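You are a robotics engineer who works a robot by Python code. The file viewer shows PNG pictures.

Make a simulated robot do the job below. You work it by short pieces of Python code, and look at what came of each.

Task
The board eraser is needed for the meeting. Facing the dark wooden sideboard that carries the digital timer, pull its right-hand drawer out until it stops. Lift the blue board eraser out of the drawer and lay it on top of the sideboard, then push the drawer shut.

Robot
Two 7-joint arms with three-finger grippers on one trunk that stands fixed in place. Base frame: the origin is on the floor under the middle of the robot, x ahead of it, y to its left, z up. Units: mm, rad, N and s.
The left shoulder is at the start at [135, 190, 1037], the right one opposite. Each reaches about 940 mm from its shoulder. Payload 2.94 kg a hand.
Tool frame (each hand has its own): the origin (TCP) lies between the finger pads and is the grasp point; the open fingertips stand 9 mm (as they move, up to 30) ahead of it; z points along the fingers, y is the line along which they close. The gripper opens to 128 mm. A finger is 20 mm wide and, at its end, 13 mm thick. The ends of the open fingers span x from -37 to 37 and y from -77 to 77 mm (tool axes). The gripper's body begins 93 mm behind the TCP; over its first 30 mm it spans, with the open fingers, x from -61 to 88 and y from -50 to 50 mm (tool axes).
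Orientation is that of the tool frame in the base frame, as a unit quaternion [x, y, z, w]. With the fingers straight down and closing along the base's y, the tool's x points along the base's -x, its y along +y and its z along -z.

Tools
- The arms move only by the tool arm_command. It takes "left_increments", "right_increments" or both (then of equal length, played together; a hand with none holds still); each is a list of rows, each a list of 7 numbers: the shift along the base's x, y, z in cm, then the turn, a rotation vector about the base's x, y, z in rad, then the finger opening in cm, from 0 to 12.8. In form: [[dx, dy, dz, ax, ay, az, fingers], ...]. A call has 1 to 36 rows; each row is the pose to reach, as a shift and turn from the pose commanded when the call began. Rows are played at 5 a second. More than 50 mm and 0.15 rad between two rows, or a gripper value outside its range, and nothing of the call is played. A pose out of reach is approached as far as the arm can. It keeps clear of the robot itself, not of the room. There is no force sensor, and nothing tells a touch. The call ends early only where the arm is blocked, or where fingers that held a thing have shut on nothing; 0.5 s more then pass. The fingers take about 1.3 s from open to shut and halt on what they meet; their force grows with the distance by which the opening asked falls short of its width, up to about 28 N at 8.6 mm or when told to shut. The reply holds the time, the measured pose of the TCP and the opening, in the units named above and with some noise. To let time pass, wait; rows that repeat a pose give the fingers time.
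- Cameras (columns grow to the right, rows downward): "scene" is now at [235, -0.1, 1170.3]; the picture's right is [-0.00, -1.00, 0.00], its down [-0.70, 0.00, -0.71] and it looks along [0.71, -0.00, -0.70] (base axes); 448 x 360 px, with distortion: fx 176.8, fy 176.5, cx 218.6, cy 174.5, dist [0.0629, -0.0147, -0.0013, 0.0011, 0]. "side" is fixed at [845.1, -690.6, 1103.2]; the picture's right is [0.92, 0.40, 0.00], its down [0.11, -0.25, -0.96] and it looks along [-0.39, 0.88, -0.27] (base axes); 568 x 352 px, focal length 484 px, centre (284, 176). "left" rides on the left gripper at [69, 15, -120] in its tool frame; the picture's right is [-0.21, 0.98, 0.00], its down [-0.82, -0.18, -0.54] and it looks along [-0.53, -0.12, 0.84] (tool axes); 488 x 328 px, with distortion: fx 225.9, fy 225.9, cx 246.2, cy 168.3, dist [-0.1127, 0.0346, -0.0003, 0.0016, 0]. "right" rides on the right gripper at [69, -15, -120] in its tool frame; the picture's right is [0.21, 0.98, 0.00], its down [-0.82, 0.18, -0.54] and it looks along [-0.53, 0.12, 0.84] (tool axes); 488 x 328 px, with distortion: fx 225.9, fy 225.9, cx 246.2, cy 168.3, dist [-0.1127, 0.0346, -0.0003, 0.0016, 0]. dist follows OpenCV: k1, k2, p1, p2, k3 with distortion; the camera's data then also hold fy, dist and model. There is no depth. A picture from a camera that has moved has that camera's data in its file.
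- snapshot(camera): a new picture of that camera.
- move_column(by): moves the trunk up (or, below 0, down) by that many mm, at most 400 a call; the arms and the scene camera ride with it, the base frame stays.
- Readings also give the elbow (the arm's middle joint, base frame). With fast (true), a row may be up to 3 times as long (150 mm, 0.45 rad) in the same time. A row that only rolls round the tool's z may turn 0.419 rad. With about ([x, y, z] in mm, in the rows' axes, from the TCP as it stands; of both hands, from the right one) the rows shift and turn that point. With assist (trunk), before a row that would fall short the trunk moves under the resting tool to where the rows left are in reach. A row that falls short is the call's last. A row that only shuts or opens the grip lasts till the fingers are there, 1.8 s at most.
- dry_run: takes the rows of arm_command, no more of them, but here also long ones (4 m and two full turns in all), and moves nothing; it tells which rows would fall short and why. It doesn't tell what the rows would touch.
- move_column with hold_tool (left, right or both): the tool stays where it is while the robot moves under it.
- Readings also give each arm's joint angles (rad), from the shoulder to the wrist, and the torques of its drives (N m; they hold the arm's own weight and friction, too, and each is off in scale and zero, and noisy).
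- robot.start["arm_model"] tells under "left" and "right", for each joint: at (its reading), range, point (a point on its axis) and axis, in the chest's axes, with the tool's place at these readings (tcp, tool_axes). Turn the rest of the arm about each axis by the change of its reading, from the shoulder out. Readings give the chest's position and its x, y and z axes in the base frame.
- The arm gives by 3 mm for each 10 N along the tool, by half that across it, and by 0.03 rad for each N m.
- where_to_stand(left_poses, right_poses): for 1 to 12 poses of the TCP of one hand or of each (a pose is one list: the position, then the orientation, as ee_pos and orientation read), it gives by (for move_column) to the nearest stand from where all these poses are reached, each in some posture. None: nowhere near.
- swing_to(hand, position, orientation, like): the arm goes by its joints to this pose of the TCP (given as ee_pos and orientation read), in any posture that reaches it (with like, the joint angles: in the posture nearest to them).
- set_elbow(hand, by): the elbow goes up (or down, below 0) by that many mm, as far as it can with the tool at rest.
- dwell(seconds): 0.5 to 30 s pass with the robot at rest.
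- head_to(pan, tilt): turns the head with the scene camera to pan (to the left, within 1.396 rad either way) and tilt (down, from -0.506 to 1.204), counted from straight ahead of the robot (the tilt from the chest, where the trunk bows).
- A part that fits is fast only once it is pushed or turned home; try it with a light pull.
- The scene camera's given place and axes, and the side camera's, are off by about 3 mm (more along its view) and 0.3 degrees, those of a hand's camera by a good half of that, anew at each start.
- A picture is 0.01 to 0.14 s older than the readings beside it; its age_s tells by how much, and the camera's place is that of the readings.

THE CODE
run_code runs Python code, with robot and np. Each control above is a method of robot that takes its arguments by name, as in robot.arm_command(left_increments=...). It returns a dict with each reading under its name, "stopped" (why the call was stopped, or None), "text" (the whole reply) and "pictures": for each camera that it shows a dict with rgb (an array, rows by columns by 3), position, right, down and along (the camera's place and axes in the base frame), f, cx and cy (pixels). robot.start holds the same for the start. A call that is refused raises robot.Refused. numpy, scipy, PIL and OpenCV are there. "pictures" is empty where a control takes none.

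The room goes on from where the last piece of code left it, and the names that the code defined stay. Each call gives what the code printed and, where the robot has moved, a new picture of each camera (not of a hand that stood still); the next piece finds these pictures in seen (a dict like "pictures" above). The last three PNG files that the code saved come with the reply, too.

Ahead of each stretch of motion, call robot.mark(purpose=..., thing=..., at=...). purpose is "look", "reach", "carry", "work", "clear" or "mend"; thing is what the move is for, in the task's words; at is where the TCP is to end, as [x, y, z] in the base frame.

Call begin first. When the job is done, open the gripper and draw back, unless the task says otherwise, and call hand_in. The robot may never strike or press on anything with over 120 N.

Request:
begin()

```text
The code runs in /workdir/runs/start0.
time_s: 0.0
left_ee_pos: [615.4, 291.1, 991.5]
left_orientation: [0.001, 1.0, 0.001, 0.0]
left_grip_width: 127.9
left_joint angles: [1.962, 1.422, -0.764, 1.623, 1.696, -2.011, 0.721]
left_joint torques: [23.43, 5.47, 11.84, -0.25, -0.2, -0.04, -0.06]
left_elbow: [367.6, 469.3, 1082.8]
right_ee_pos: [640.5, -187.4, 1010.9]
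right_orientation: [0.0, 1.0, 0.0, 0.0]
right_grip_width: 127.9
right_joint angles: [2.162, 1.204, -0.916, 1.541, -1.438, 2.011, -2.255]
right_joint torques: [21.6, 5.75, 10.0, 0.67, 0.06, -0.16, -0.19]
right_elbow: [426.9, -402.8, 1102.9]
trunk travel left (down, up): [-238.0, 309.0]
chest position: [86.2, -0.2, 1038.0]
chest axes: [[0.792, 0.0, -0.6105], [0.0, 1.0, 0.0], [0.6105, 0.0, 0.792]]
head pan, tilt: [-0.002, 0.775]
at 0 s; pictures: scene, right, left, side
```

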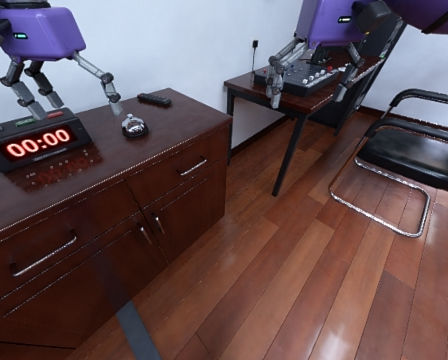

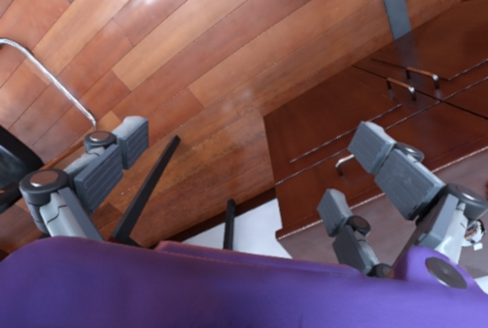

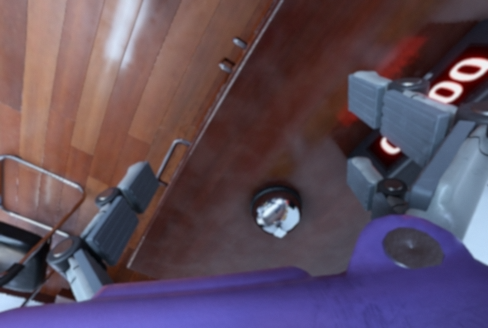

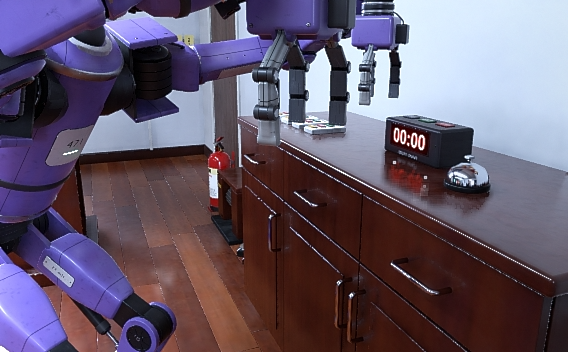

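```python
from PIL import Image
import cv2
print(robot.start.keys())
P=robot.start['pictures']
for k,v in P.items():
    print(k,{a:(b if a!='rgb' else b.shape) for a,b in v.items()})
print(robot.start['arm_model'])
def up(p,name,s=3,box=None):
    im=Image.fromarray(p['rgb'])
    if box: im=im.crop(box)
    im=im.resize((im.width*s,im.height*s),Image.LANCZOS); im.save(name)
up(P['scene'],'a.png',3);up(P['side'],'b.png',3);up(P['right'],'c.png',3)
```

```text
dict_keys(['stopped', 'text', 'time_s', 'left_ee_pos', 'left_orientation', 'left_grip_width', 'left_joint angles', 'left_joint torques', 'left_elbow', 'right_ee_pos', 'right_orientation', 'right_grip_width', 'right_joint angles', 'right_joint torques', 'right_elbow', 'trunk travel left (down, up)', 'chest position', 'chest axes', 'head pan, tilt', 'pictures', 'arm_model'])
scene {'position': array([ 2.3500e+02, -1.0000e-01,  1.1703e+03]), 'right': array([-0.0012, -1.    ,  0.    ]), 'down': array([-0.7002,  0.0008, -0.714 ]), 'along': array([ 0.714 , -0.0008, -0.7002]), 'f': 176.8, 'cx': 218.6, 'cy': 174.5, 'fy': 176.5, 'dist': array([ 0.0629, -0.0147, -0.0013,  0.0011,  0.    ]), 'model': 'radial', 'age_s': 0.017, 'rgb': (360, 448, 3)}
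right {'position': array([ 572.5, -201.9, 1130.8]), 'right': array([-2.122e-01,  9.772e-01, -9.000e-04]), 'down': array([0.822 , 0.1789, 0.5407]), 'along': array([ 0.5286,  0.114 , -0.8412]), 'f': 225.9, 'cx': 246.2, 'cy': 168.3, 'fy': 225.9, 'dist': array([-0.1127,  0.0346, -0.0003,  0.0016,  0.    ]), 'model': 'radial', 'age_s': 0.039, 'rgb': (328, 488, 3)}
left {'position': array([ 544.9,  306.1, 1110.2]), 'right': array([ 0.2133,  0.977 , -0.0012]), 'down': array([ 0.8217, -0.1787,  0.5413]), 'along': array([ 0.5286, -0.1164, -0.8409]), 'f': 225.9, 'cx': 246.2, 'cy': 168.3, 'fy': 225.9, 'dist': array([-0.1127,  0.0346, -0.0003,  0.0016,  0.    ]), 'model': 'radial', 'age_s': 0.024, 'rgb': (328, 488, 3)}
side {'position': array([ 845.1, -690.6, 1103.2]), 'right': array([0.9161, 0.401 , 0.    ]), 'down': array([ 0.1093, -0.2497, -0.9621]), 'along': array([-0.3858,  0.8814, -0.2726]), 'f': 483.6, 'cx': 284.0, 'cy': 176.0, 'age_s': 0.048, 'rgb': (352, 568, 3)}
{'left': {'at': [1.9621, 1.42192, -0.76445, 1.62333, 1.69716, -2.0101, 0.7203], 'range': [[-1.15192, 2.96706], [-0.40143, 2.56563], [-2.56563, 2.56563], [0.03491, 2.51327], [-2.86234, 2.86234], [-2.00713, 2.00713], [-3.00197, 3.00197]], 'point': [[20.0, 125.6, 0.0], [39.9, 189.8, 28.5], [83.7, 278.4, 74.8], [195.4, 467.9, 207.2], [238.5, 428.3, 302.6], [302.4, 292.0, 474.5], [335.9, 292.0, 431.0]], 'axis': [[0.0, -0.9553, -0.2955], [-0.3814, -0.2732, 0.8831], [-0.4011, -0.8118, -0.4244], [0.8651, -0.1834, -0.4669], [-0.2797, 0.5963, -0.7525], [-0.5222, -0.7522, -0.402], [-0.6103, 0.0003, 0.7922]], 'slides': [False, False, False, False, False, False, False], 'tcp': [447.6, 292.0, 286.0], 'tool_axes': [[-0.7922, -0.0009, -0.6103], [-0.0005, 1.0, -0.0007], [0.6103, -0.0003, -0.7922]]}, 'right': {'at': [2.16229, 1.20463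, -0.91612, 1.54078, -1.43867, 2.00992, -2.25409], 'range': [[-1.15192, 2.96706], [-0.40143, 2.56563], [-2.56563, 2.56563], [0.03491, 2.51327], [-2.86234, 2.86234], [-2.00713, 2.00713], [-3.00197, 3.00197]], 'point': [[20.0, -125.6, 0.0], [37.9, -188.7, 32.1], [93.9, -259.6, 93.4], [230.2, -402.5, 257.4], [266.9, -348.1, 348.2], [311.1, -188.0, 505.1], [344.7, -187.9, 461.5]], 'axis': [[0.0, -0.9553, 0.2955], [0.5576, -0.2453, -0.7931], [0.513, -0.6492, 0.5615], [-0.8397, -0.2438, 0.4853], [0.1935, 0.7007, 0.6867], [-0.6137, 0.6326, -0.4726], [0.6106, 0.0007, -0.7919]], 'slides': [False, False, False, False, False, False, False], 'tcp': [456.4, -187.8, 316.6], 'tool_axes': [[-0.7919, 0.0015, -0.6106], [0.0007, 1.0, 0.0015], [0.6106, 0.0007, -0.7919]]}}
at 0 s; pictures: a.png, b.png, c.png
```

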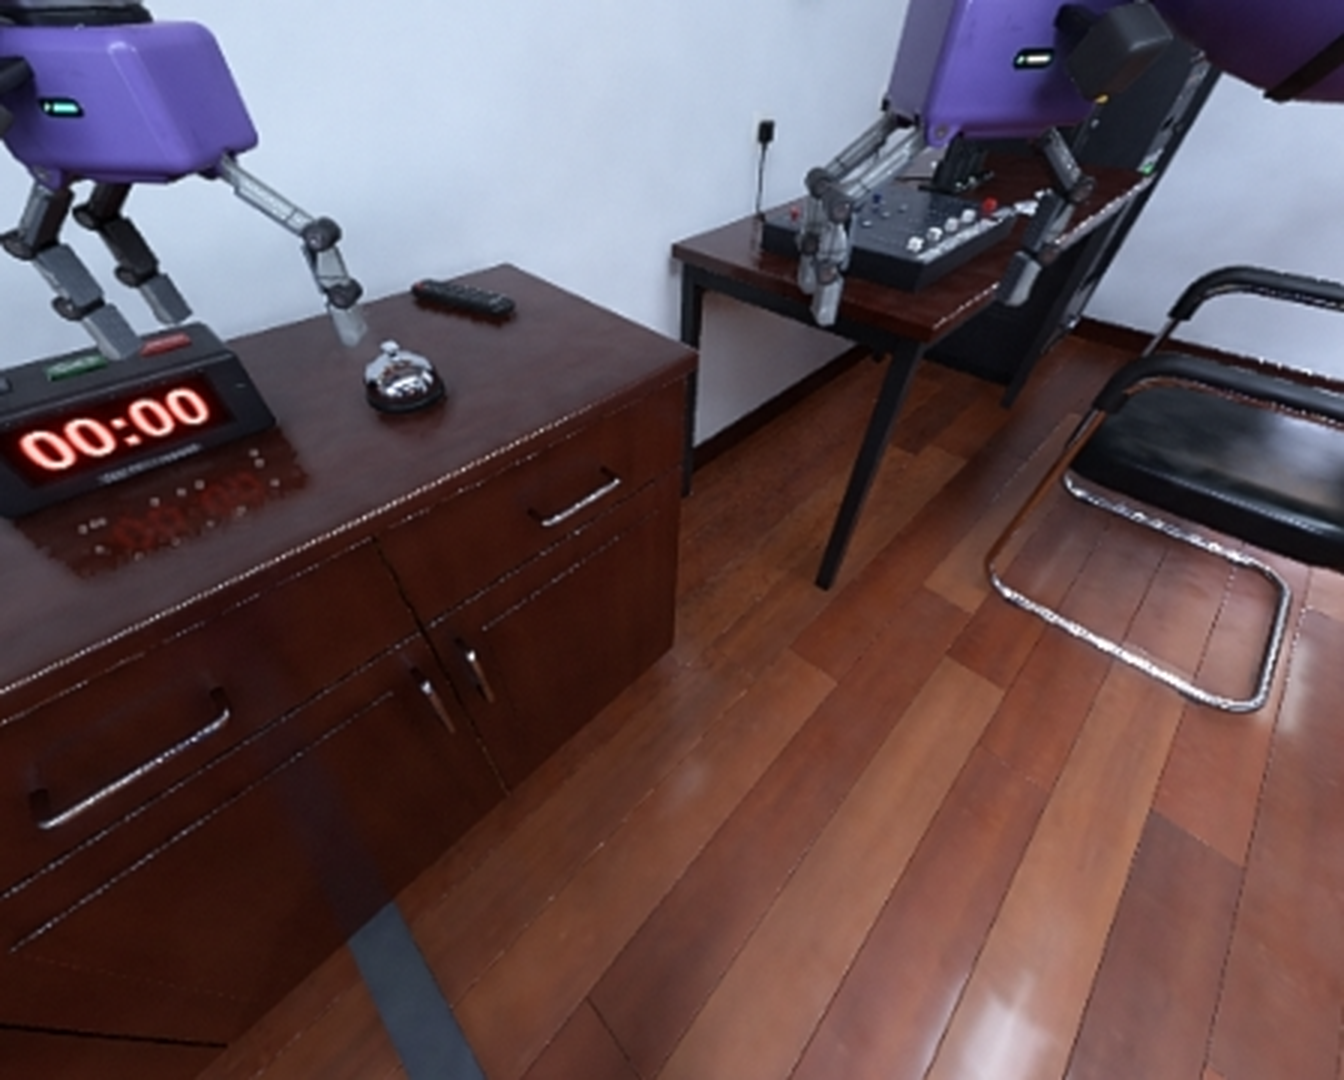

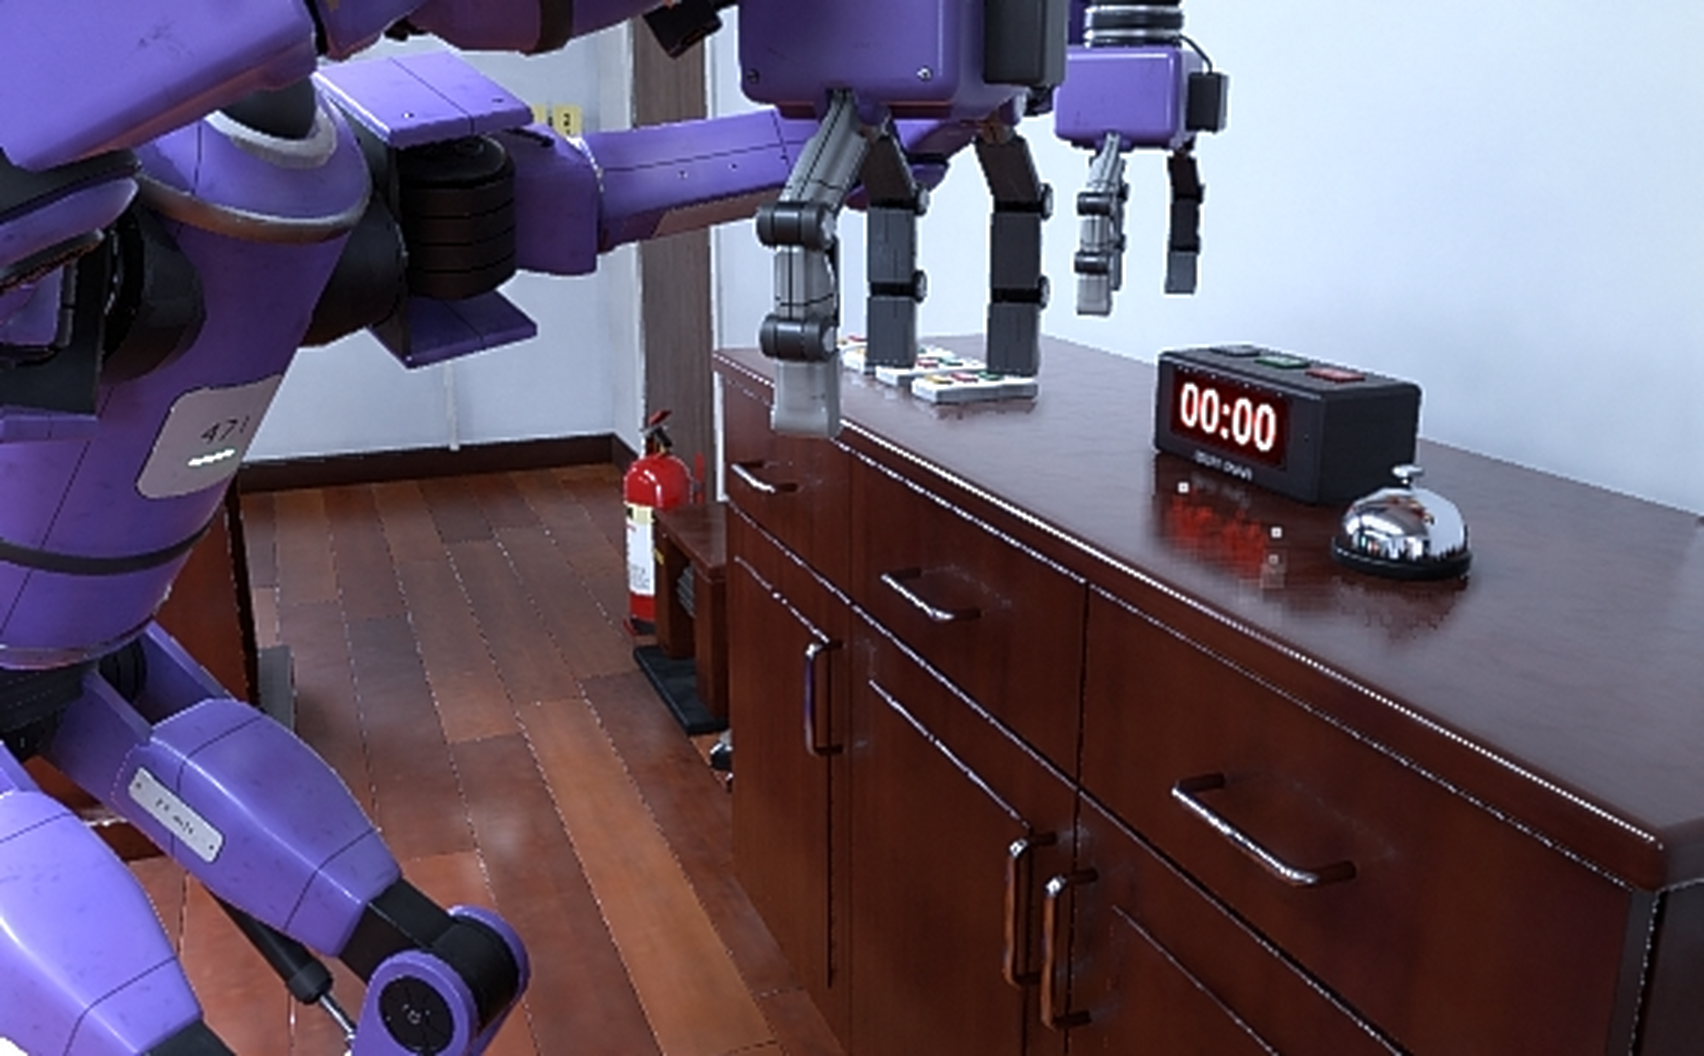

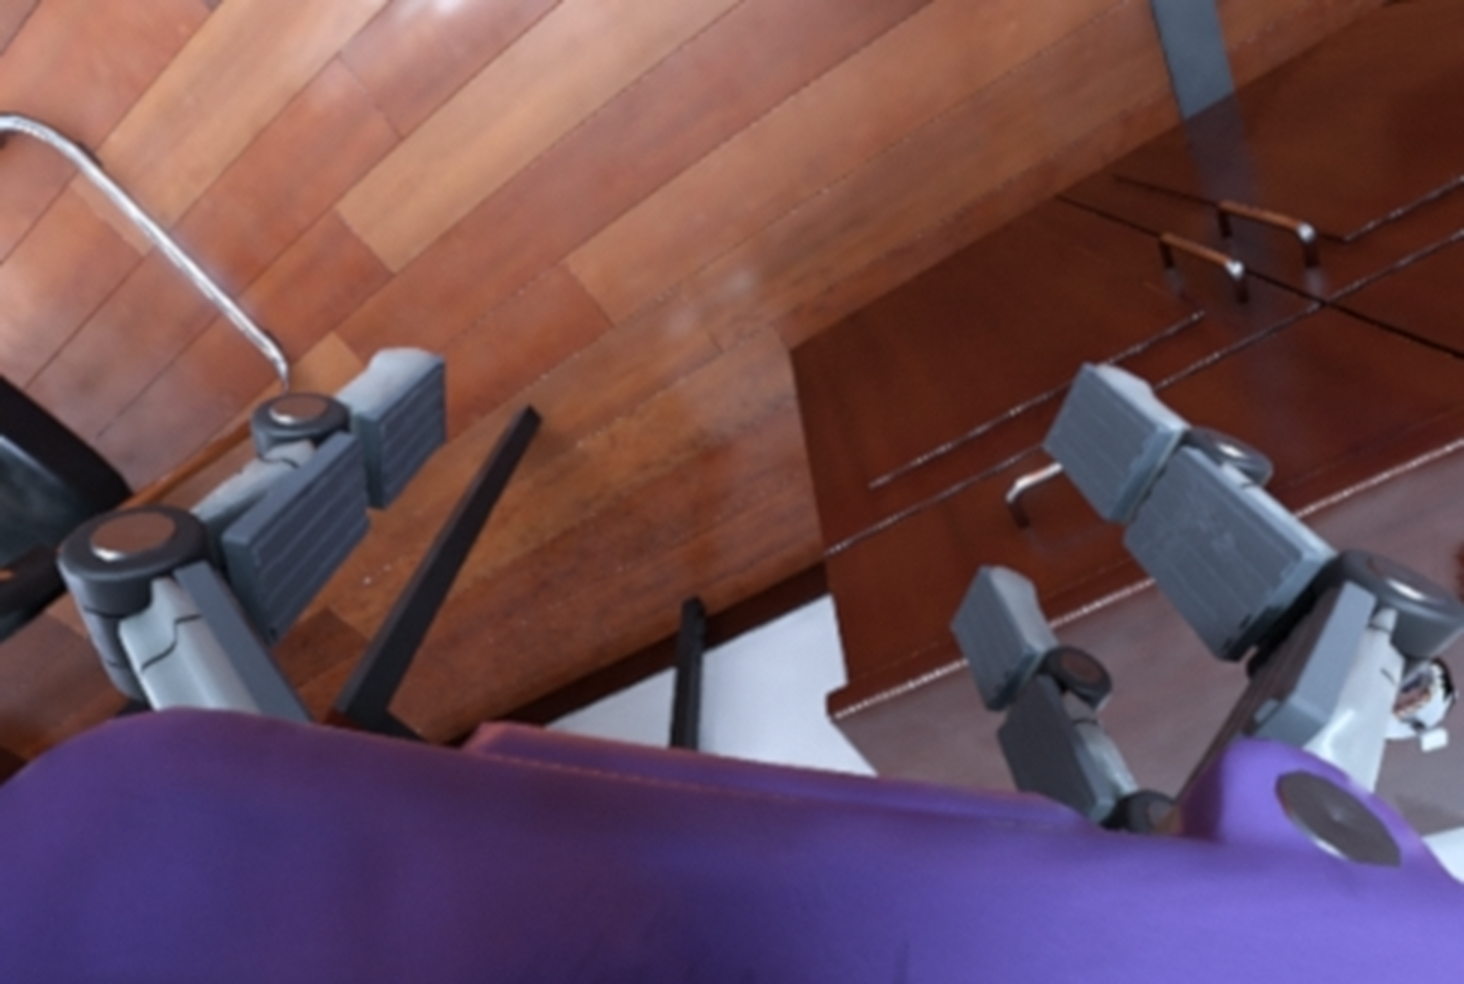

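```python
def ray(p,u,v):
    K=np.array([[p['f'],0,p['cx']],[0,p.get('fy',p['f']),p['cy']],[0,0,1.]])
    d=p.get('dist',None)
    if d is None: d=np.zeros(5)
    xy=cv2.undistortPointsIter(np.array([[[u,v]]],float),K,np.array(d,float),None,None,(cv2.TERM_CRITERIA_COUNT|cv2.TERM_CRITERIA_EPS,100,1e-9))[0,0]
    r=xy[0]*p['right']+xy[1]*p['down']+p['along']
    return np.array(p['position'],float), r/np.linalg.norm(r)
def tri(*obs):
    A=np.zeros((3,3));b=np.zeros(3);R=[]
    for p,u,v in obs:
        o,d=ray(p,u,v);M=np.eye(3)-np.outer(d,d);A+=M;b+=M@o;R.append((o,M))
    x=np.linalg.solve(A,b)
    return x,[round(float(np.linalg.norm(M@(x-o))),1) for o,M in R]
def proj(p,X):
    X=np.atleast_2d(np.array(X,float))-p['position']
    c=np.stack([X@p['right'],X@p['down'],X@p['along']],1)
    K=np.array([[p['f'],0,p['cx']],[0,p.get('fy',p['f']),p['cy']],[0,0,1.]])
    d=p.get('dist',None)
    if d is None: d=np.zeros(5)
    return cv2.projectPoints(c,np.zeros(3),np.zeros(3),K,np.array(d,float))[0][:,0]
def onz(p,u,v,z):
    o,d=ray(p,u,v);return o+d*(z-o[2])/d[2]
def q3(p,u,v): return (p,(u+.5)/3-.5,(v+.5)/3-.5)
np.set_printoptions(precision=1,suppress=True)
S,D,Rr,L=P['scene'],P['side'],P['right'],P['left']
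print('handle L bend',tri(q3(S,545,523),q3(D,1180,792)))
print('handle R bend',tri(q3(S,618,482),q3(D,1298,878),q3(Rr,1013,492)))
print('handle L foot',tri(q3(S,532,513),q3(D,1222,780)))
print('handle R foot',tri(q3(S,605,470),q3(D,1352,870),q3(Rr,1023,525)))
print('top corner',tri(q3(S,697,353),q3(D,1662,840),q3(Rr,833,716)))
print('mid handle L',tri(q3(S,42,826),q3(D,885,578)))
print('mid handle R',tri(q3(S,227,714),q3(D,943,617)))
print('bell top',tri(q3(S,390,346),q3(D,1408,470)))
up(S,'a.png',10,(150,105,250,200));up(D,'b.png',8,(370,235,490,315));up(L,'c.png',3)
```

```text
handle L bend (array([705. , 136.4, 707.5]), [3.6, 3.6])
handle R bend (array([783.8,  50.9, 709.1]), [2.4, 1.5, 1.3])
handle L foot (array([725.2, 156.8, 708.6]), [1.2, 1.2])
handle R foot (array([809.5,  70.6, 709.6]), [2.0, 1.4, 1.4])
top corner (array([933.7, -57.1, 815.6]), [3.9, 1.2, 3.8])
mid handle L (array([375.2, 462.5, 707.7]), [4.2, 4.2])
mid handle R (array([461.5, 377. , 709.6]), [3.4, 3.4])
bell top (array([808.5, 298.4, 885.2]), [3.1, 3.1])
at 0 s; pictures: a.png, b.png, c.png
```

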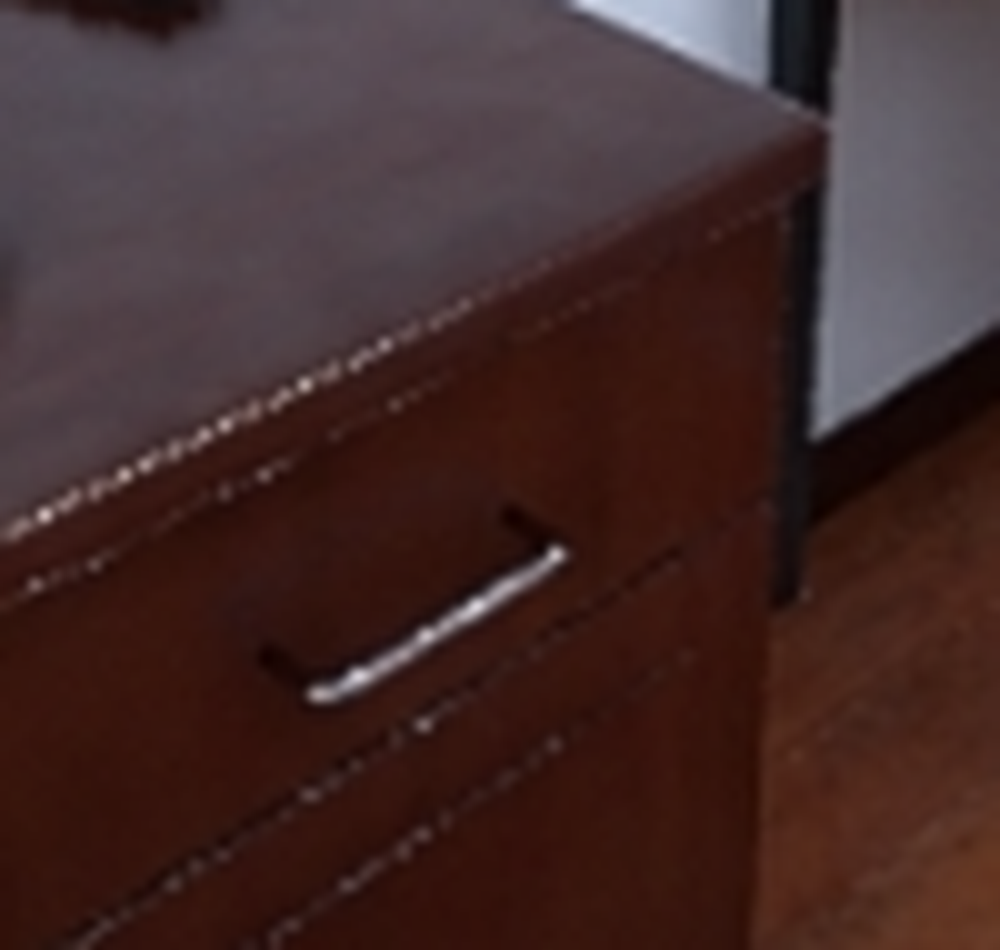

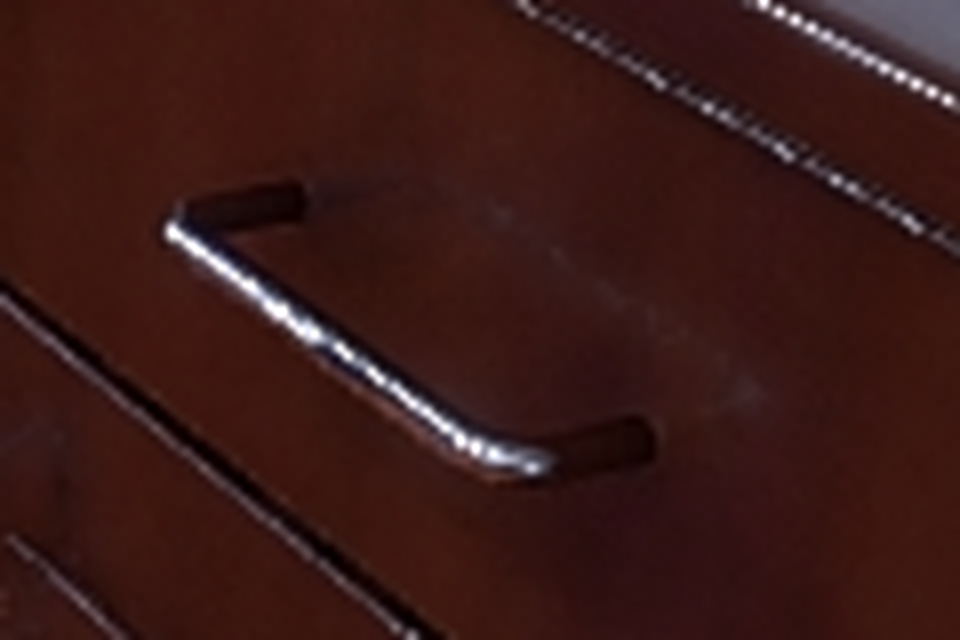

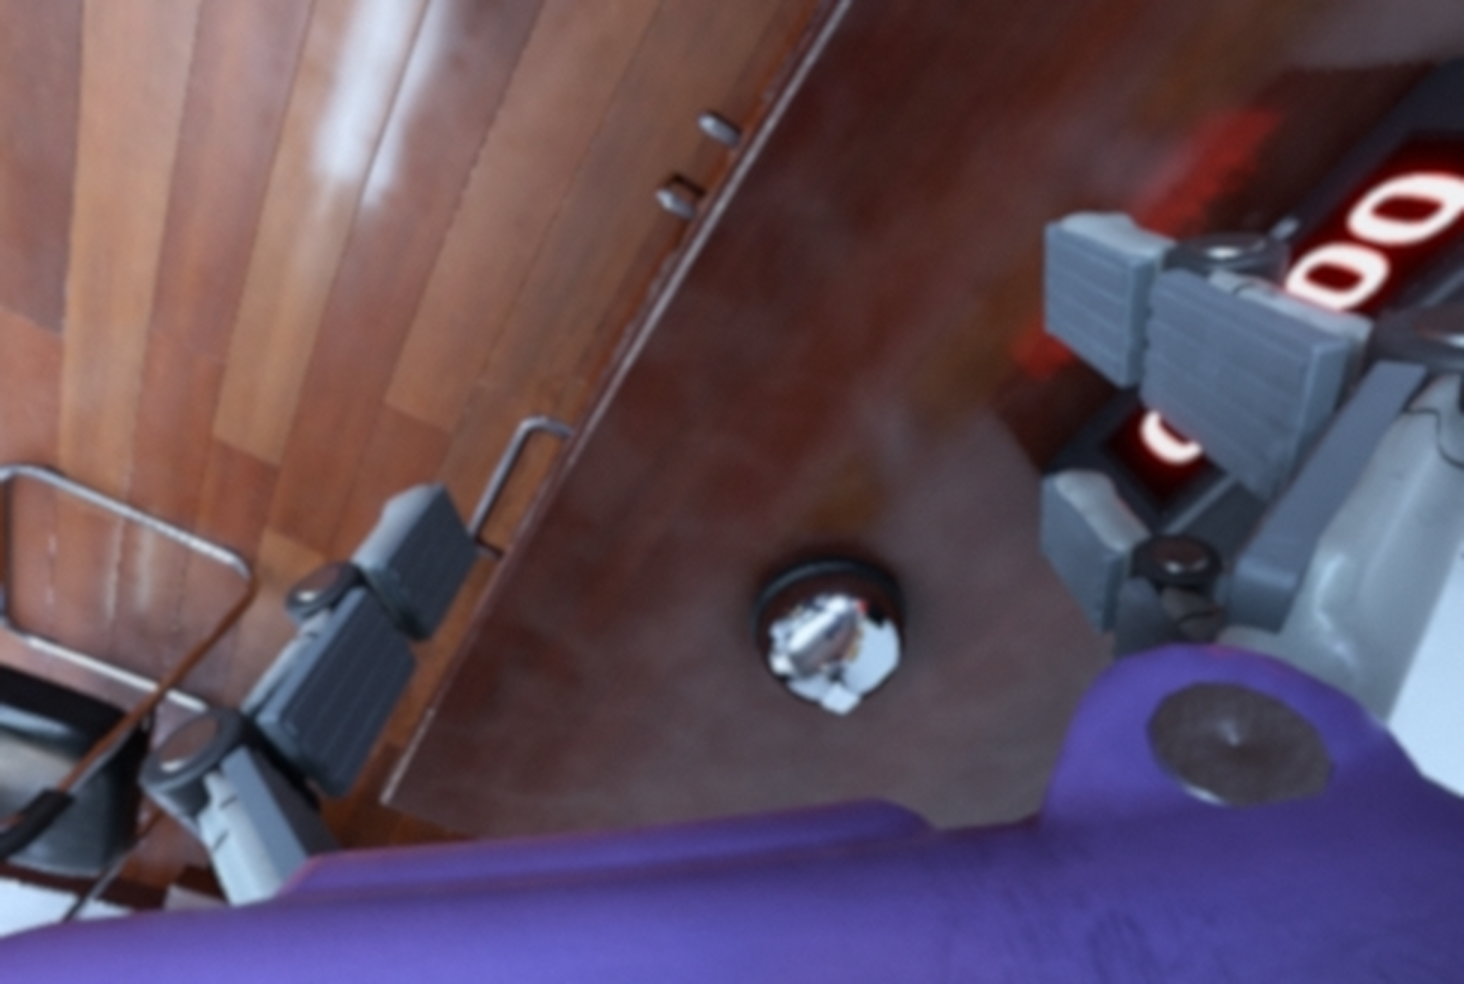

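```python
print('corner',tri(q3(S,697,353),q3(D,1662,840),q3(Rr,833,716),q3(L,385,803)))
print('L bend',tri(q3(S,545,523),q3(D,1180,792),q3(L,527,424)))
print('R bend',tri(q3(S,618,482),q3(D,1298,878),q3(Rr,1013,492),q3(L,470,540)))
print('bell',tri(q3(S,390,346),q3(D,1408,470),q3(L,841,700)))
zt=816
for nm,p,pts in [('S',S,[(0,692),(300,548),(500,452)]),('D',D,[(850,425),(1200,602),(1650,838),(720,355)]),('L',L,[(848,0),(600,415),(390,797)]),('R',Rr,[(840,715),(1100,603),(1460,443)])]:
    X=np.array([onz(*q3(p,u,v),zt) for u,v in pts]);print(nm,X, (X[:,0]+X[:,1])/2**.5)
    d=X[2]-X[0];print(np.degrees(np.arctan2(d[1],d[0])))
print('back corner',onz(*q3(S,508,264),zt))
print('remote',onz(*q3(S,415,298),zt),onz(*q3(S,510,320),zt))
print('timer',onz(*q3(S,275,428),zt),onz(*q3(S,15,520),zt),onz(*q3(D,1318,505),zt),onz(*q3(D,1157,450),zt))
print('drawer gap top/bottom',tri(q3(S,374,538),q3(D,1087,582)),tri(q3(S,421,630),q3(D,1079,787),q3(Rr,1325,301)))
print('drawer right',tri(q3(S,682,467),q3(Rr,828,555)),tri(q3(S,685,378),q3(D,1630,886)))
```

```text
corner (array([933.6, -57.7, 816.8]), [2.9, 1.8, 4.8, 2.7])
L bend (array([703.7, 131.8, 710.7]), [5.8, 3.9, 4.0])
R bend (array([783.4,  50.1, 710. ]), [2.4, 1.9, 1.3, 1.0])
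bell (array([808.5, 299. , 884.9]), [3.3, 3.0, 0.5])
S [[430.4 453.7 816. ]
 [566.3 318.2 816. ]
 [710.6 172.  816. ]] [625.2 625.4 624.1]
-45.15581523253898
D [[287.3 576.6 816. ]
 [700.9 172.5 816. ]
 [929.7 -60.  816. ]
 [-37.1 907.1 816. ]] [610.8 617.6 615.  615.2]
-44.73431767136149
L [[524.9 350.1 816. ]
 [665.1 211.1 816. ]
 [932.3 -53.8 816. ]] [618.7 619.6 621.2]
-44.747763244090606
R [[925.4 -53.8 816. ]
 [793.2  77.6 816. ]
 [642.5 229.6 816. ]] [616.3 615.7 616.7]
134.9528651247578
back corner [1283.2  273.4  816. ]
remote [1123.8  393.   816. ] [1046.4  225.1  816. ]
timer [752.5 431.9 816. ] [601.7 584.4 816. ] [739.9 444.  816. ] [584.5 586.2 816. ]
drawer gap top/bottom (array([604.4, 278.1, 786.9]), [2.0, 2.0]) (array([604.8, 280.4, 625.4]), [4.0, 1.5, 2.6])
drawer right (array([924.4, -42.1, 626.9]), [0.2, 0.2]) (array([928. , -41.5, 784.4]), [0.7, 0.7])
at 0 s; pictures: none, as the robot has not moved
```

```python
from scipy.spatial.transform import Rotation as Rot, Slerp
ang=np.radians(45.1)
N=np.array([np.cos(ang),np.sin(ang),0]);T=np.array([np.sin(ang),-np.cos(ang),0]);Z=np.array([0,0,1.])
def W(t,n,z): return t*T+n*N+z*Z
def tn(X): X=np.array(X);return np.stack([X@T,X@N,X@Z],-1)
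def Rh(pitch):
    z=N*np.cos(pitch)-Z*np.sin(pitch);x=-T;y=np.cross(z,x);return Rot.from_matrix(np.stack([x,y,z],1))
print(tn([[703.7,131.8,710.7],[783.4,50.1,710],[725.2,156.8,708.6],[809.5,70.6,709.6],[933.6,-57.7,816.8],[808.5,299,885],[1046,225,816],[1124,393,816],[745,438,816]]))
cmd={'left':(np.array(robot.start['left_ee_pos']),Rot.from_quat(robot.start['left_orientation'])),
     'right':(np.array(robot.start['right_ee_pos']),Rot.from_quat(robot.start['right_orientation']))}
def rows(hand,poses):
    p0,R0=cmd[hand]
    return [[*map(float,(p-p0)/10),*map(float,(R*R0.inv()).as_rotvec()),float(g)/10] for p,R,g in poses]
for pit in [0,15,25,35]:
    R=Rh(np.radians(pit));z=R.as_matrix()[:,2]
    g=W(462,590,709)-12*z
    r=robot.dry_run(right_increments=rows('right',[(g-70*z,R,60),(g,R,60),(g-200*N,R,60),(g-300*N,R,60),(g-380*N,R,60)]))
    print(pit,r['text'])
```

```text
[[ 405.4  590.1  710.7]
 [ 519.5  588.5  710. ]
 [ 403.   623.   708.6]
 [ 523.6  621.4  709.6]
 [ 702.   618.1  816.8]
 [ 361.6  782.5  885. ]
 [ 582.1  897.7  816. ]
 [ 518.8 1071.8  816. ]
 [ 218.5  836.1  816. ]]
0 every row is in reach
15 every row is in reach
25 every row is in reach
35 every row is in reach
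at 0 s; pictures: scene, side
```

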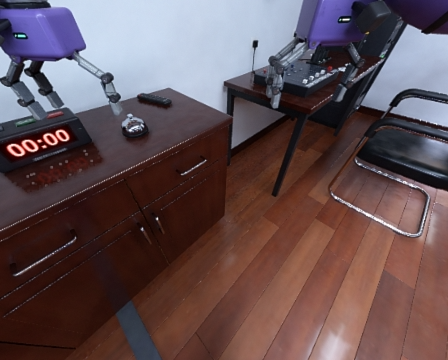

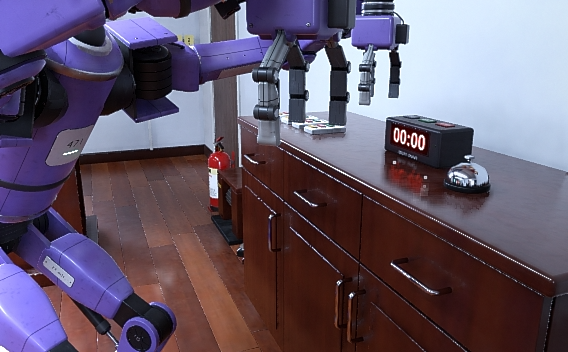

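```python
grip={'left':128.,'right':128.}
last=None
def ease(u): return u*u*(3-2*u)
def line(hand,p1,R1,g1,n,start=None):
    p0,R0,g0=start if start else (*cmd[hand],grip[hand])
    sl=Slerp([0,1],Rot.concatenate([R0,R1]))
    return [(p0+(p1-p0)*s,sl(s),g0+(g1-g0)*s) for s in ease(np.arange(1,n+1)/n)]
def chk(hand,poses):
    p,R=cmd[hand];m=[0,0]
    for q,Q,g in poses:
        m[0]=max(m[0],np.linalg.norm(q-p));m[1]=max(m[1],(Q*R.inv()).magnitude());p,R=q,Q
    return len(poses),round(m[0],1),round(m[1],3)
def play(verbose=True,**kw):
    global last
    r=robot.arm_command(**{h+'_increments':rows(h,ps) for h,ps in kw.items()})
    last=r
    for h,ps in kw.items():
        if r['stopped'] is None: cmd[h]=(ps[-1][0].copy(),ps[-1][1])
        else: cmd[h]=(np.array(r[h+'_ee_pos']),Rot.from_quat(r[h+'_orientation']))
        grip[h]=ps[-1][2]
        print(h,'tnz',tn(r[h+'_ee_pos']),'err',tn(np.array(r[h+'_ee_pos'])-ps[-1][0]),'rot err mrad',1000*(Rot.from_quat(r[h+'_orientation'])*ps[-1][1].inv()).as_rotvec(),'grip',r[h+'_grip_width'],'stopped',r['stopped'])
    if verbose: print(r['text'])
    return r
RH=Rh(np.radians(10));zH=RH.as_matrix()[:,2]
bar=W(463,590,709)
pre=bar-72*zH
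ps=line('right',pre,RH,56,17);print(chk('right',ps))
print(robot.dry_run(right_increments=rows('right',ps))['text'])
robot.mark(purpose='reach',thing='handle of the right-hand drawer',at=list(map(float,bar-12*zH)))
r=play(right=ps)
```

```text
(17, np.float64(32.8), 0.138)
every row is in reach
right tnz [463.7 520.1 721.9] err [0.7 1.  0.4] rot err mrad [ 1.5  3.9 -0.4] grip 56.0 stopped None
time_s: 3.9
left_ee_pos: [615.3, 291.1, 991.8]
left_orientation: [0.0, 1.0, 0.001, 0.0]
left_grip_width: 127.9
left_joint angles: [1.962, 1.422, -0.764, 1.623, 1.696, -2.009, 0.721]
left_joint torques: [22.41, 5.39, 12.21, -0.38, -0.22, 0.09, -0.1]
left_elbow: [366.7, 464.8, 1083.3]
right_ee_pos: [695.6, 41.1, 721.9]
right_orientation: [0.294, 0.708, 0.594, 0.244]
right_grip_width: 56.0
right_joint angles: [1.007, 0.698, -0.565, 1.785, -2.627, 0.304, -1.367]
right_joint torques: [16.3, 5.71, 8.71, 9.28, -0.16, -1.81, -0.2]
right_elbow: [293.8, -363.0, 747.7]
right joints allow a turn about the tool's z of: [4.014, -1.92]
trunk travel left (down, up): [-238.0, 309.0]
chest position: [86.0, -0.2, 1038.4]
chest axes: [[0.7923, 0.0, -0.6101], [0.0, 1.0, 0.0], [0.6101, 0.0, 0.7923]]
head pan, tilt: [-0.002, 0.775]
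at 4 s; pictures: scene, right, side
```

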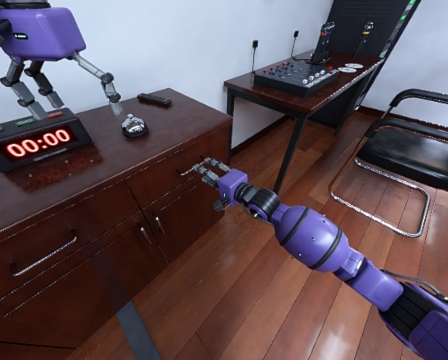

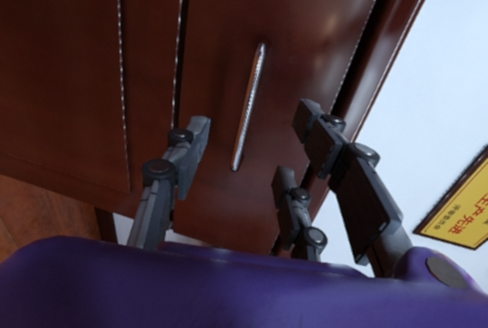

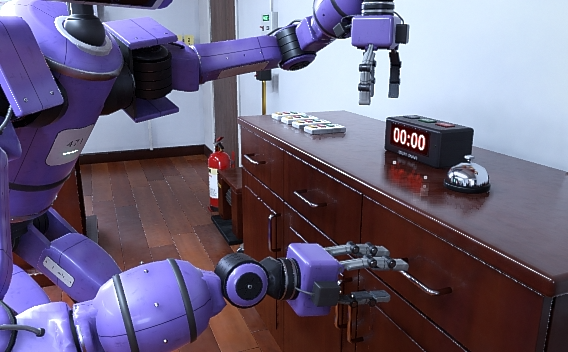

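```python
def overlay(p,name,lines=[],pts=[],s=3,box=None,gamma=1.0):
    a=(255*(p['rgb']/255.)**gamma).astype(np.uint8)
    im=Image.fromarray(a);o=np.zeros(2)
    if box: im=im.crop(box);o=np.array(box[:2])
    a=np.array(im.resize((im.width*s,im.height*s),Image.LANCZOS))
    for ln in lines:
        ln=np.array(ln);X=np.concatenate([np.linspace(ln[i],ln[i+1],12) for i in range(len(ln)-1)])
        uv=((proj(p,X)-o+.5)*s-.5).round().astype(np.int32);cv2.polylines(a,[uv],False,(0,255,0),1)
    for x in pts:
        uv=((proj(p,x)[0]-o+.5)*s-.5).round().astype(int);cv2.circle(a,tuple(map(int,uv)),3,(255,255,0),-1)
    Image.fromarray(a).save(name)
R1=seen['right']
hl=[[W(403,623,709),W(403,590,709),W(523,590,709),W(523,623,709)]]
overlay(R1,'a.png',hl,s=5,box=(160,20,360,220),gamma=.7)
overlay(L,'b.png',hl,s=8,box=(130,110,230,210),gamma=.8)
overlay(D,'c.png',hl,s=8,box=(370,235,490,315),gamma=.8)
print(tn(tri((R1,262,46),q3(L,527,424))[0]),tn(tri((R1,235,168),q3(L,470,540))[0]))
```

```text
[404.8 586.9 710.7] [516.6 588.6 711. ]
at 4 s; pictures: a.png, b.png, c.png
```

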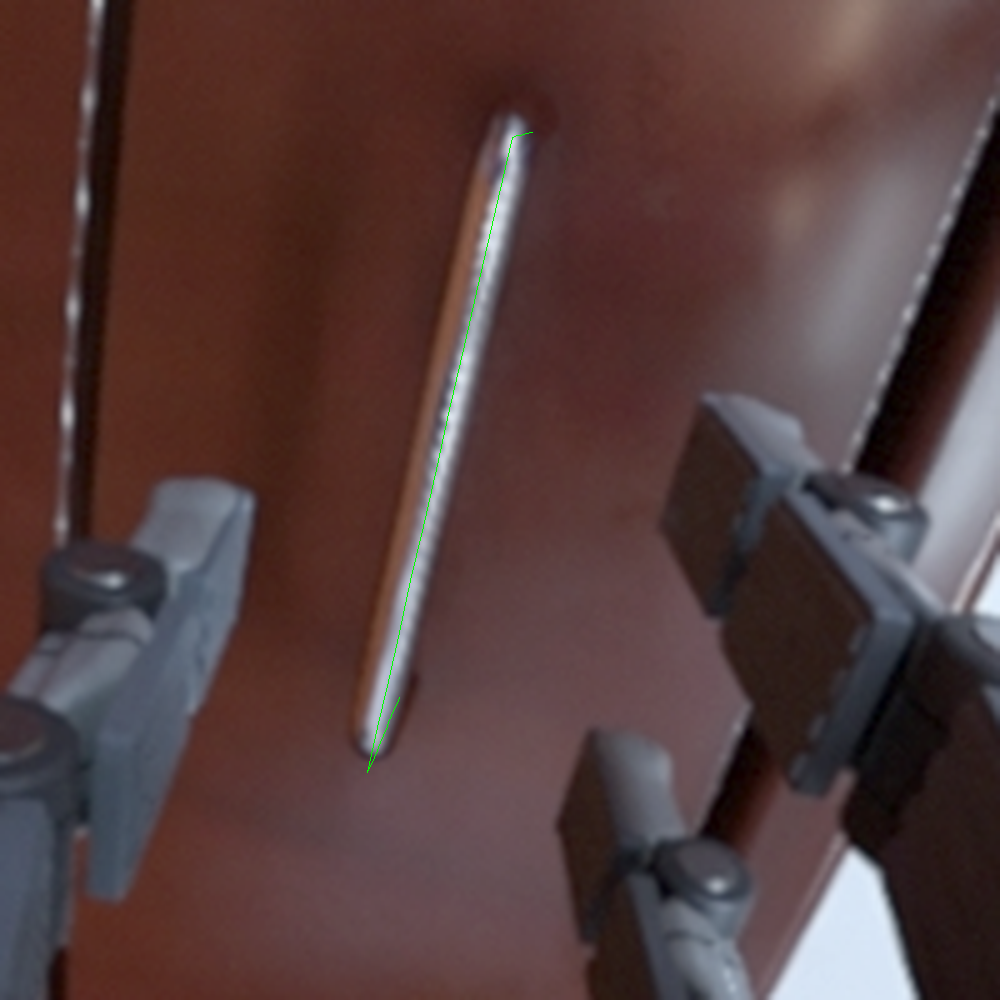

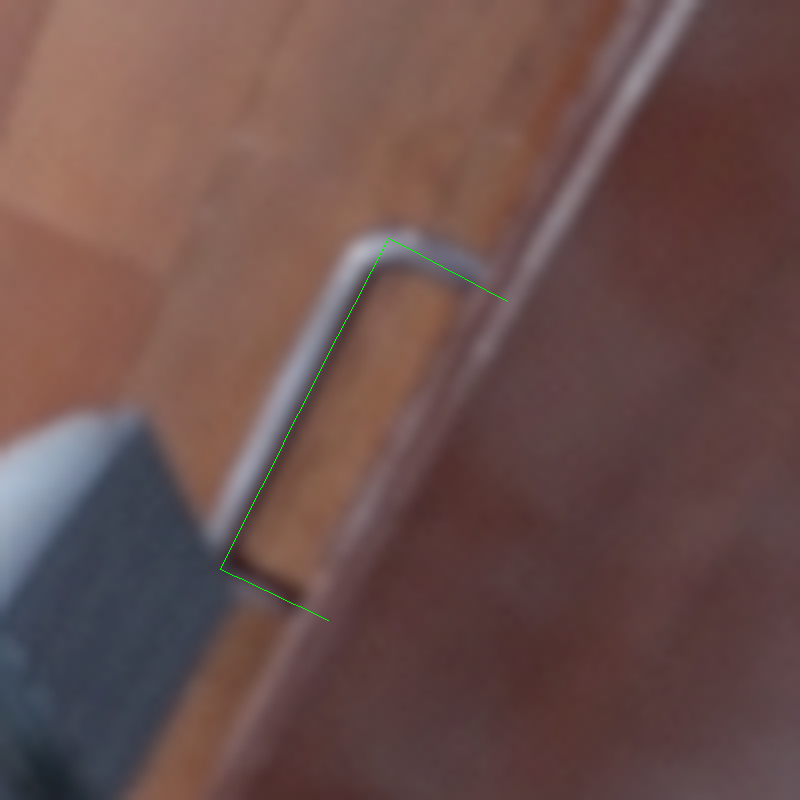

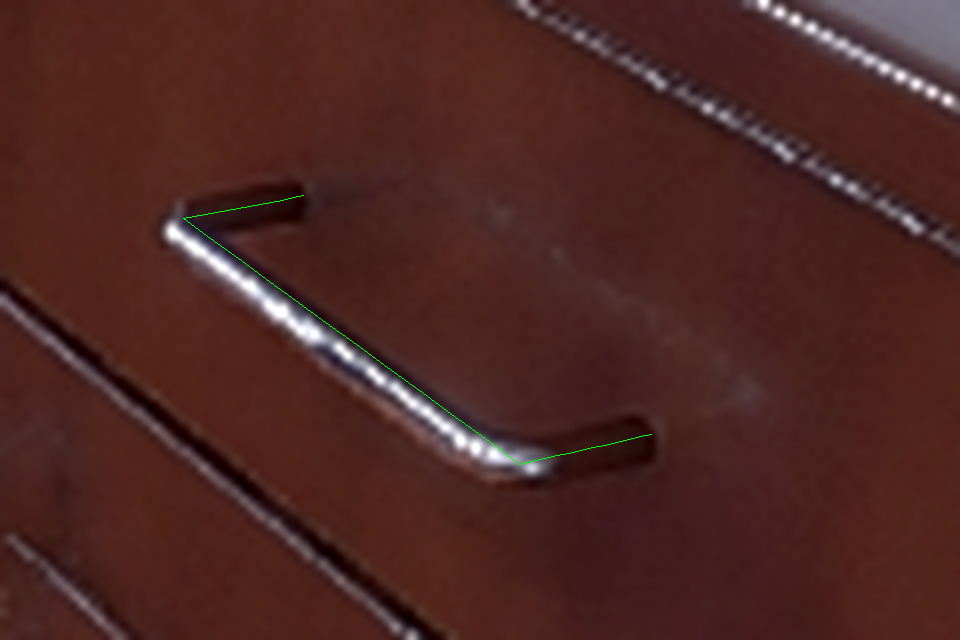

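```python
bar=W(460.5,586.5,708.3)
G=bar-9*zH
ps=line('right',G,RH,44,6)+[(G,RH,0)]
robot.mark(purpose='reach',thing='handle of the right-hand drawer',at=list(map(float,G)))
r=play(right=ps)
```

```text
right tnz [461.8 578.1 709.1] err [ 1.3  0.5 -0.8] rot err mrad [-1.8 -0.6  3.3] grip 9.6 stopped None
time_s: 6.3
left_ee_pos: [615.4, 291.1, 991.5]
left_orientation: [0.001, 1.0, 0.001, 0.0]
left_grip_width: 127.9
left_joint angles: [1.962, 1.422, -0.764, 1.623, 1.696, -2.011, 0.721]
left_joint torques: [24.09, 5.28, 12.05, -0.4, -0.2, -0.06, -0.06]
left_elbow: [367.3, 469.3, 1081.8]
right_ee_pos: [735.2, 83.5, 709.1]
right_orientation: [0.291, 0.709, 0.594, 0.245]
right_grip_width: 9.6
right_joint angles: [1.11, 0.564, -0.571, 1.595, -2.517, 0.288, -1.543]
right_joint torques: [18.53, 3.37, 8.76, 9.67, -0.48, -1.76, -0.21]
right_elbow: [322.6, -311.2, 737.5]
right joints allow a turn about the tool's z of: [3.665, -1.92]
trunk travel left (down, up): [-238.0, 309.0]
chest position: [86.3, -0.2, 1037.9]
chest axes: [[0.7919, 0.0, -0.6106], [0.0, 1.0, 0.0], [0.6106, 0.0, 0.7919]]
head pan, tilt: [-0.002, 0.775]
at 6 s; pictures: scene, right, side
```

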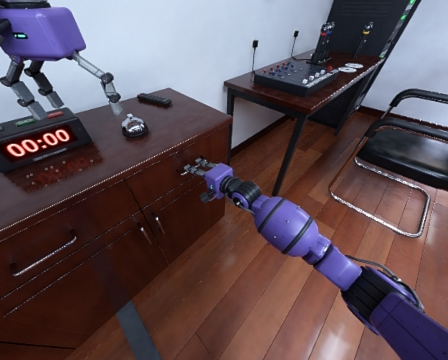

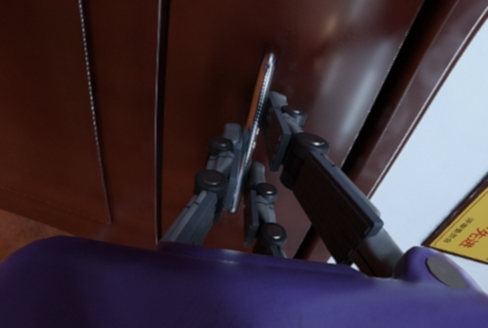

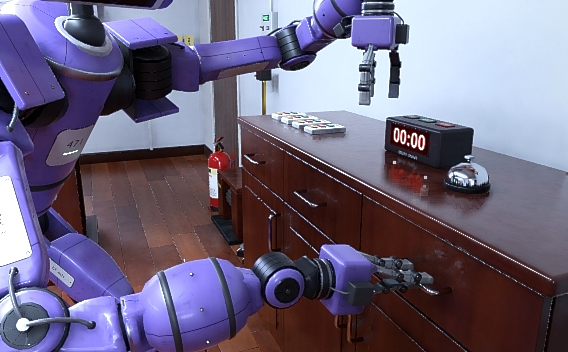

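```python
R2=seen['right'];D2=seen['side']
overlay(R2,'a.png',s=4,box=(160,30,360,250),gamma=.6)
robot.mark(purpose='work',thing='right-hand drawer',at=list(map(float,G-170*N)))
ps=line('right',G-170*N,RH,0,11);print(chk('right',ps))
r=play(right=ps)
print(r['pictures'].keys())
overlay(r['pictures']['right'],'b.png',s=4,box=(160,30,360,250),gamma=.6)
overlay(r['pictures']['scene'],'c.png',s=5,box=(80,80,300,280),gamma=.7)
```

```text
(11, np.float64(23.1), 0)
right tnz [461.2 408.8 709.6] err [ 0.7  1.1 -0.3] rot err mrad [ 0.8 -1.7  3.2] grip 9.6 stopped None
time_s: 8.8
left_ee_pos: [615.3, 291.2, 991.6]
left_orientation: [0.0, 1.0, 0.001, 0.0]
left_grip_width: 127.9
left_joint angles: [1.962, 1.422, -0.764, 1.623, 1.698, -2.011, 0.721]
left_joint torques: [24.09, 5.39, 12.14, -0.34, -0.27, -0.14, -0.06]
left_elbow: [368.5, 464.9, 1083.1]
right_ee_pos: [615.2, -36.0, 709.6]
right_orientation: [0.291, 0.708, 0.595, 0.245]
right_grip_width: 9.6
right_joint angles: [0.716, 0.84, -0.436, 2.007, -2.482, 0.236, -1.522]
right_joint torques: [10.25, 9.96, 5.73, 8.58, 0.48, -1.37, -0.09]
right_elbow: [199.3, -430.9, 753.6]
right joints allow a turn about the tool's z of: [5.061, -1.92]
trunk travel left (down, up): [-238.0, 309.0]
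chest position: [86.1, -0.2, 1037.9]
chest axes: [[0.792, 0.0, -0.6105], [0.0, 1.0, 0.0], [0.6105, 0.0, 0.792]]
head pan, tilt: [-0.002, 0.775]
dict_keys([])
Traceback (most recent call last):
  File "code8", line 8, in <module>
    overlay(r['pictures']['right'],'b.png',s=4,box=(160,30,360,250),gamma=.6)
            ~~~~~~~~~~~~~^^^^^^^^^
KeyError: 'right'
at 9 s; pictures: scene, right, side, a.png
```

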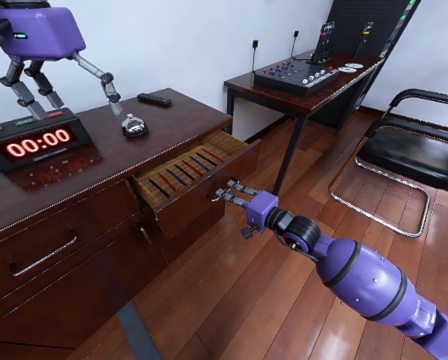

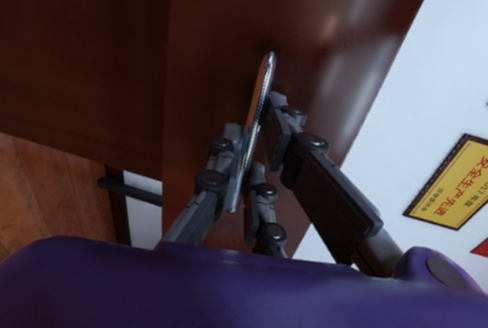

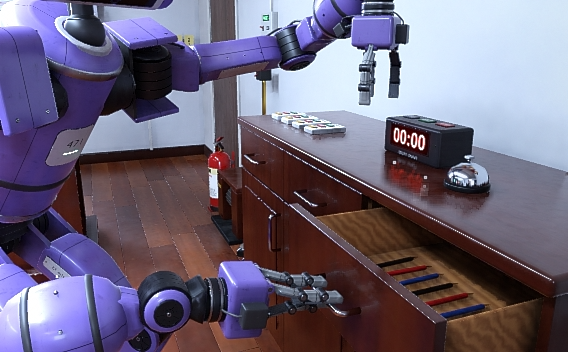

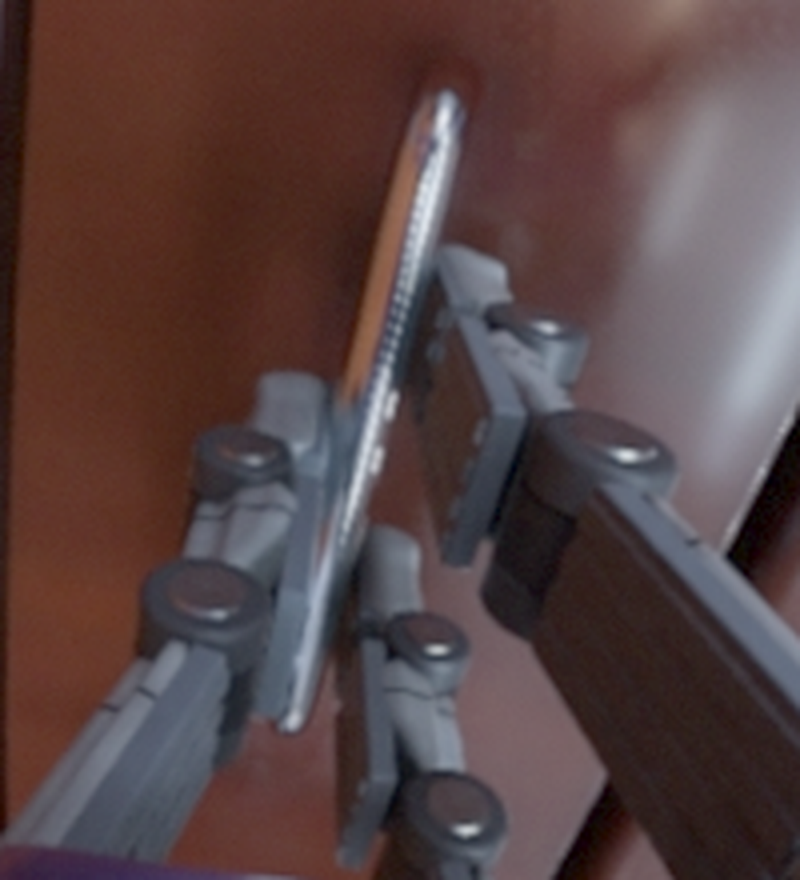

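```python
R3=seen['right'];S3=seen['scene'];D3=seen['side']
L3=robot.snapshot(camera='left')['pictures']['left']
overlay(L3,'a.png',s=3,gamma=.7)
overlay(S3,'b.png',s=7,box=(110,100,290,250),gamma=.6)
overlay(D3,'c.png',s=5,box=(270,180,568,352),gamma=.6)
```

```text
at 9 s; pictures: a.png, b.png, c.png
```

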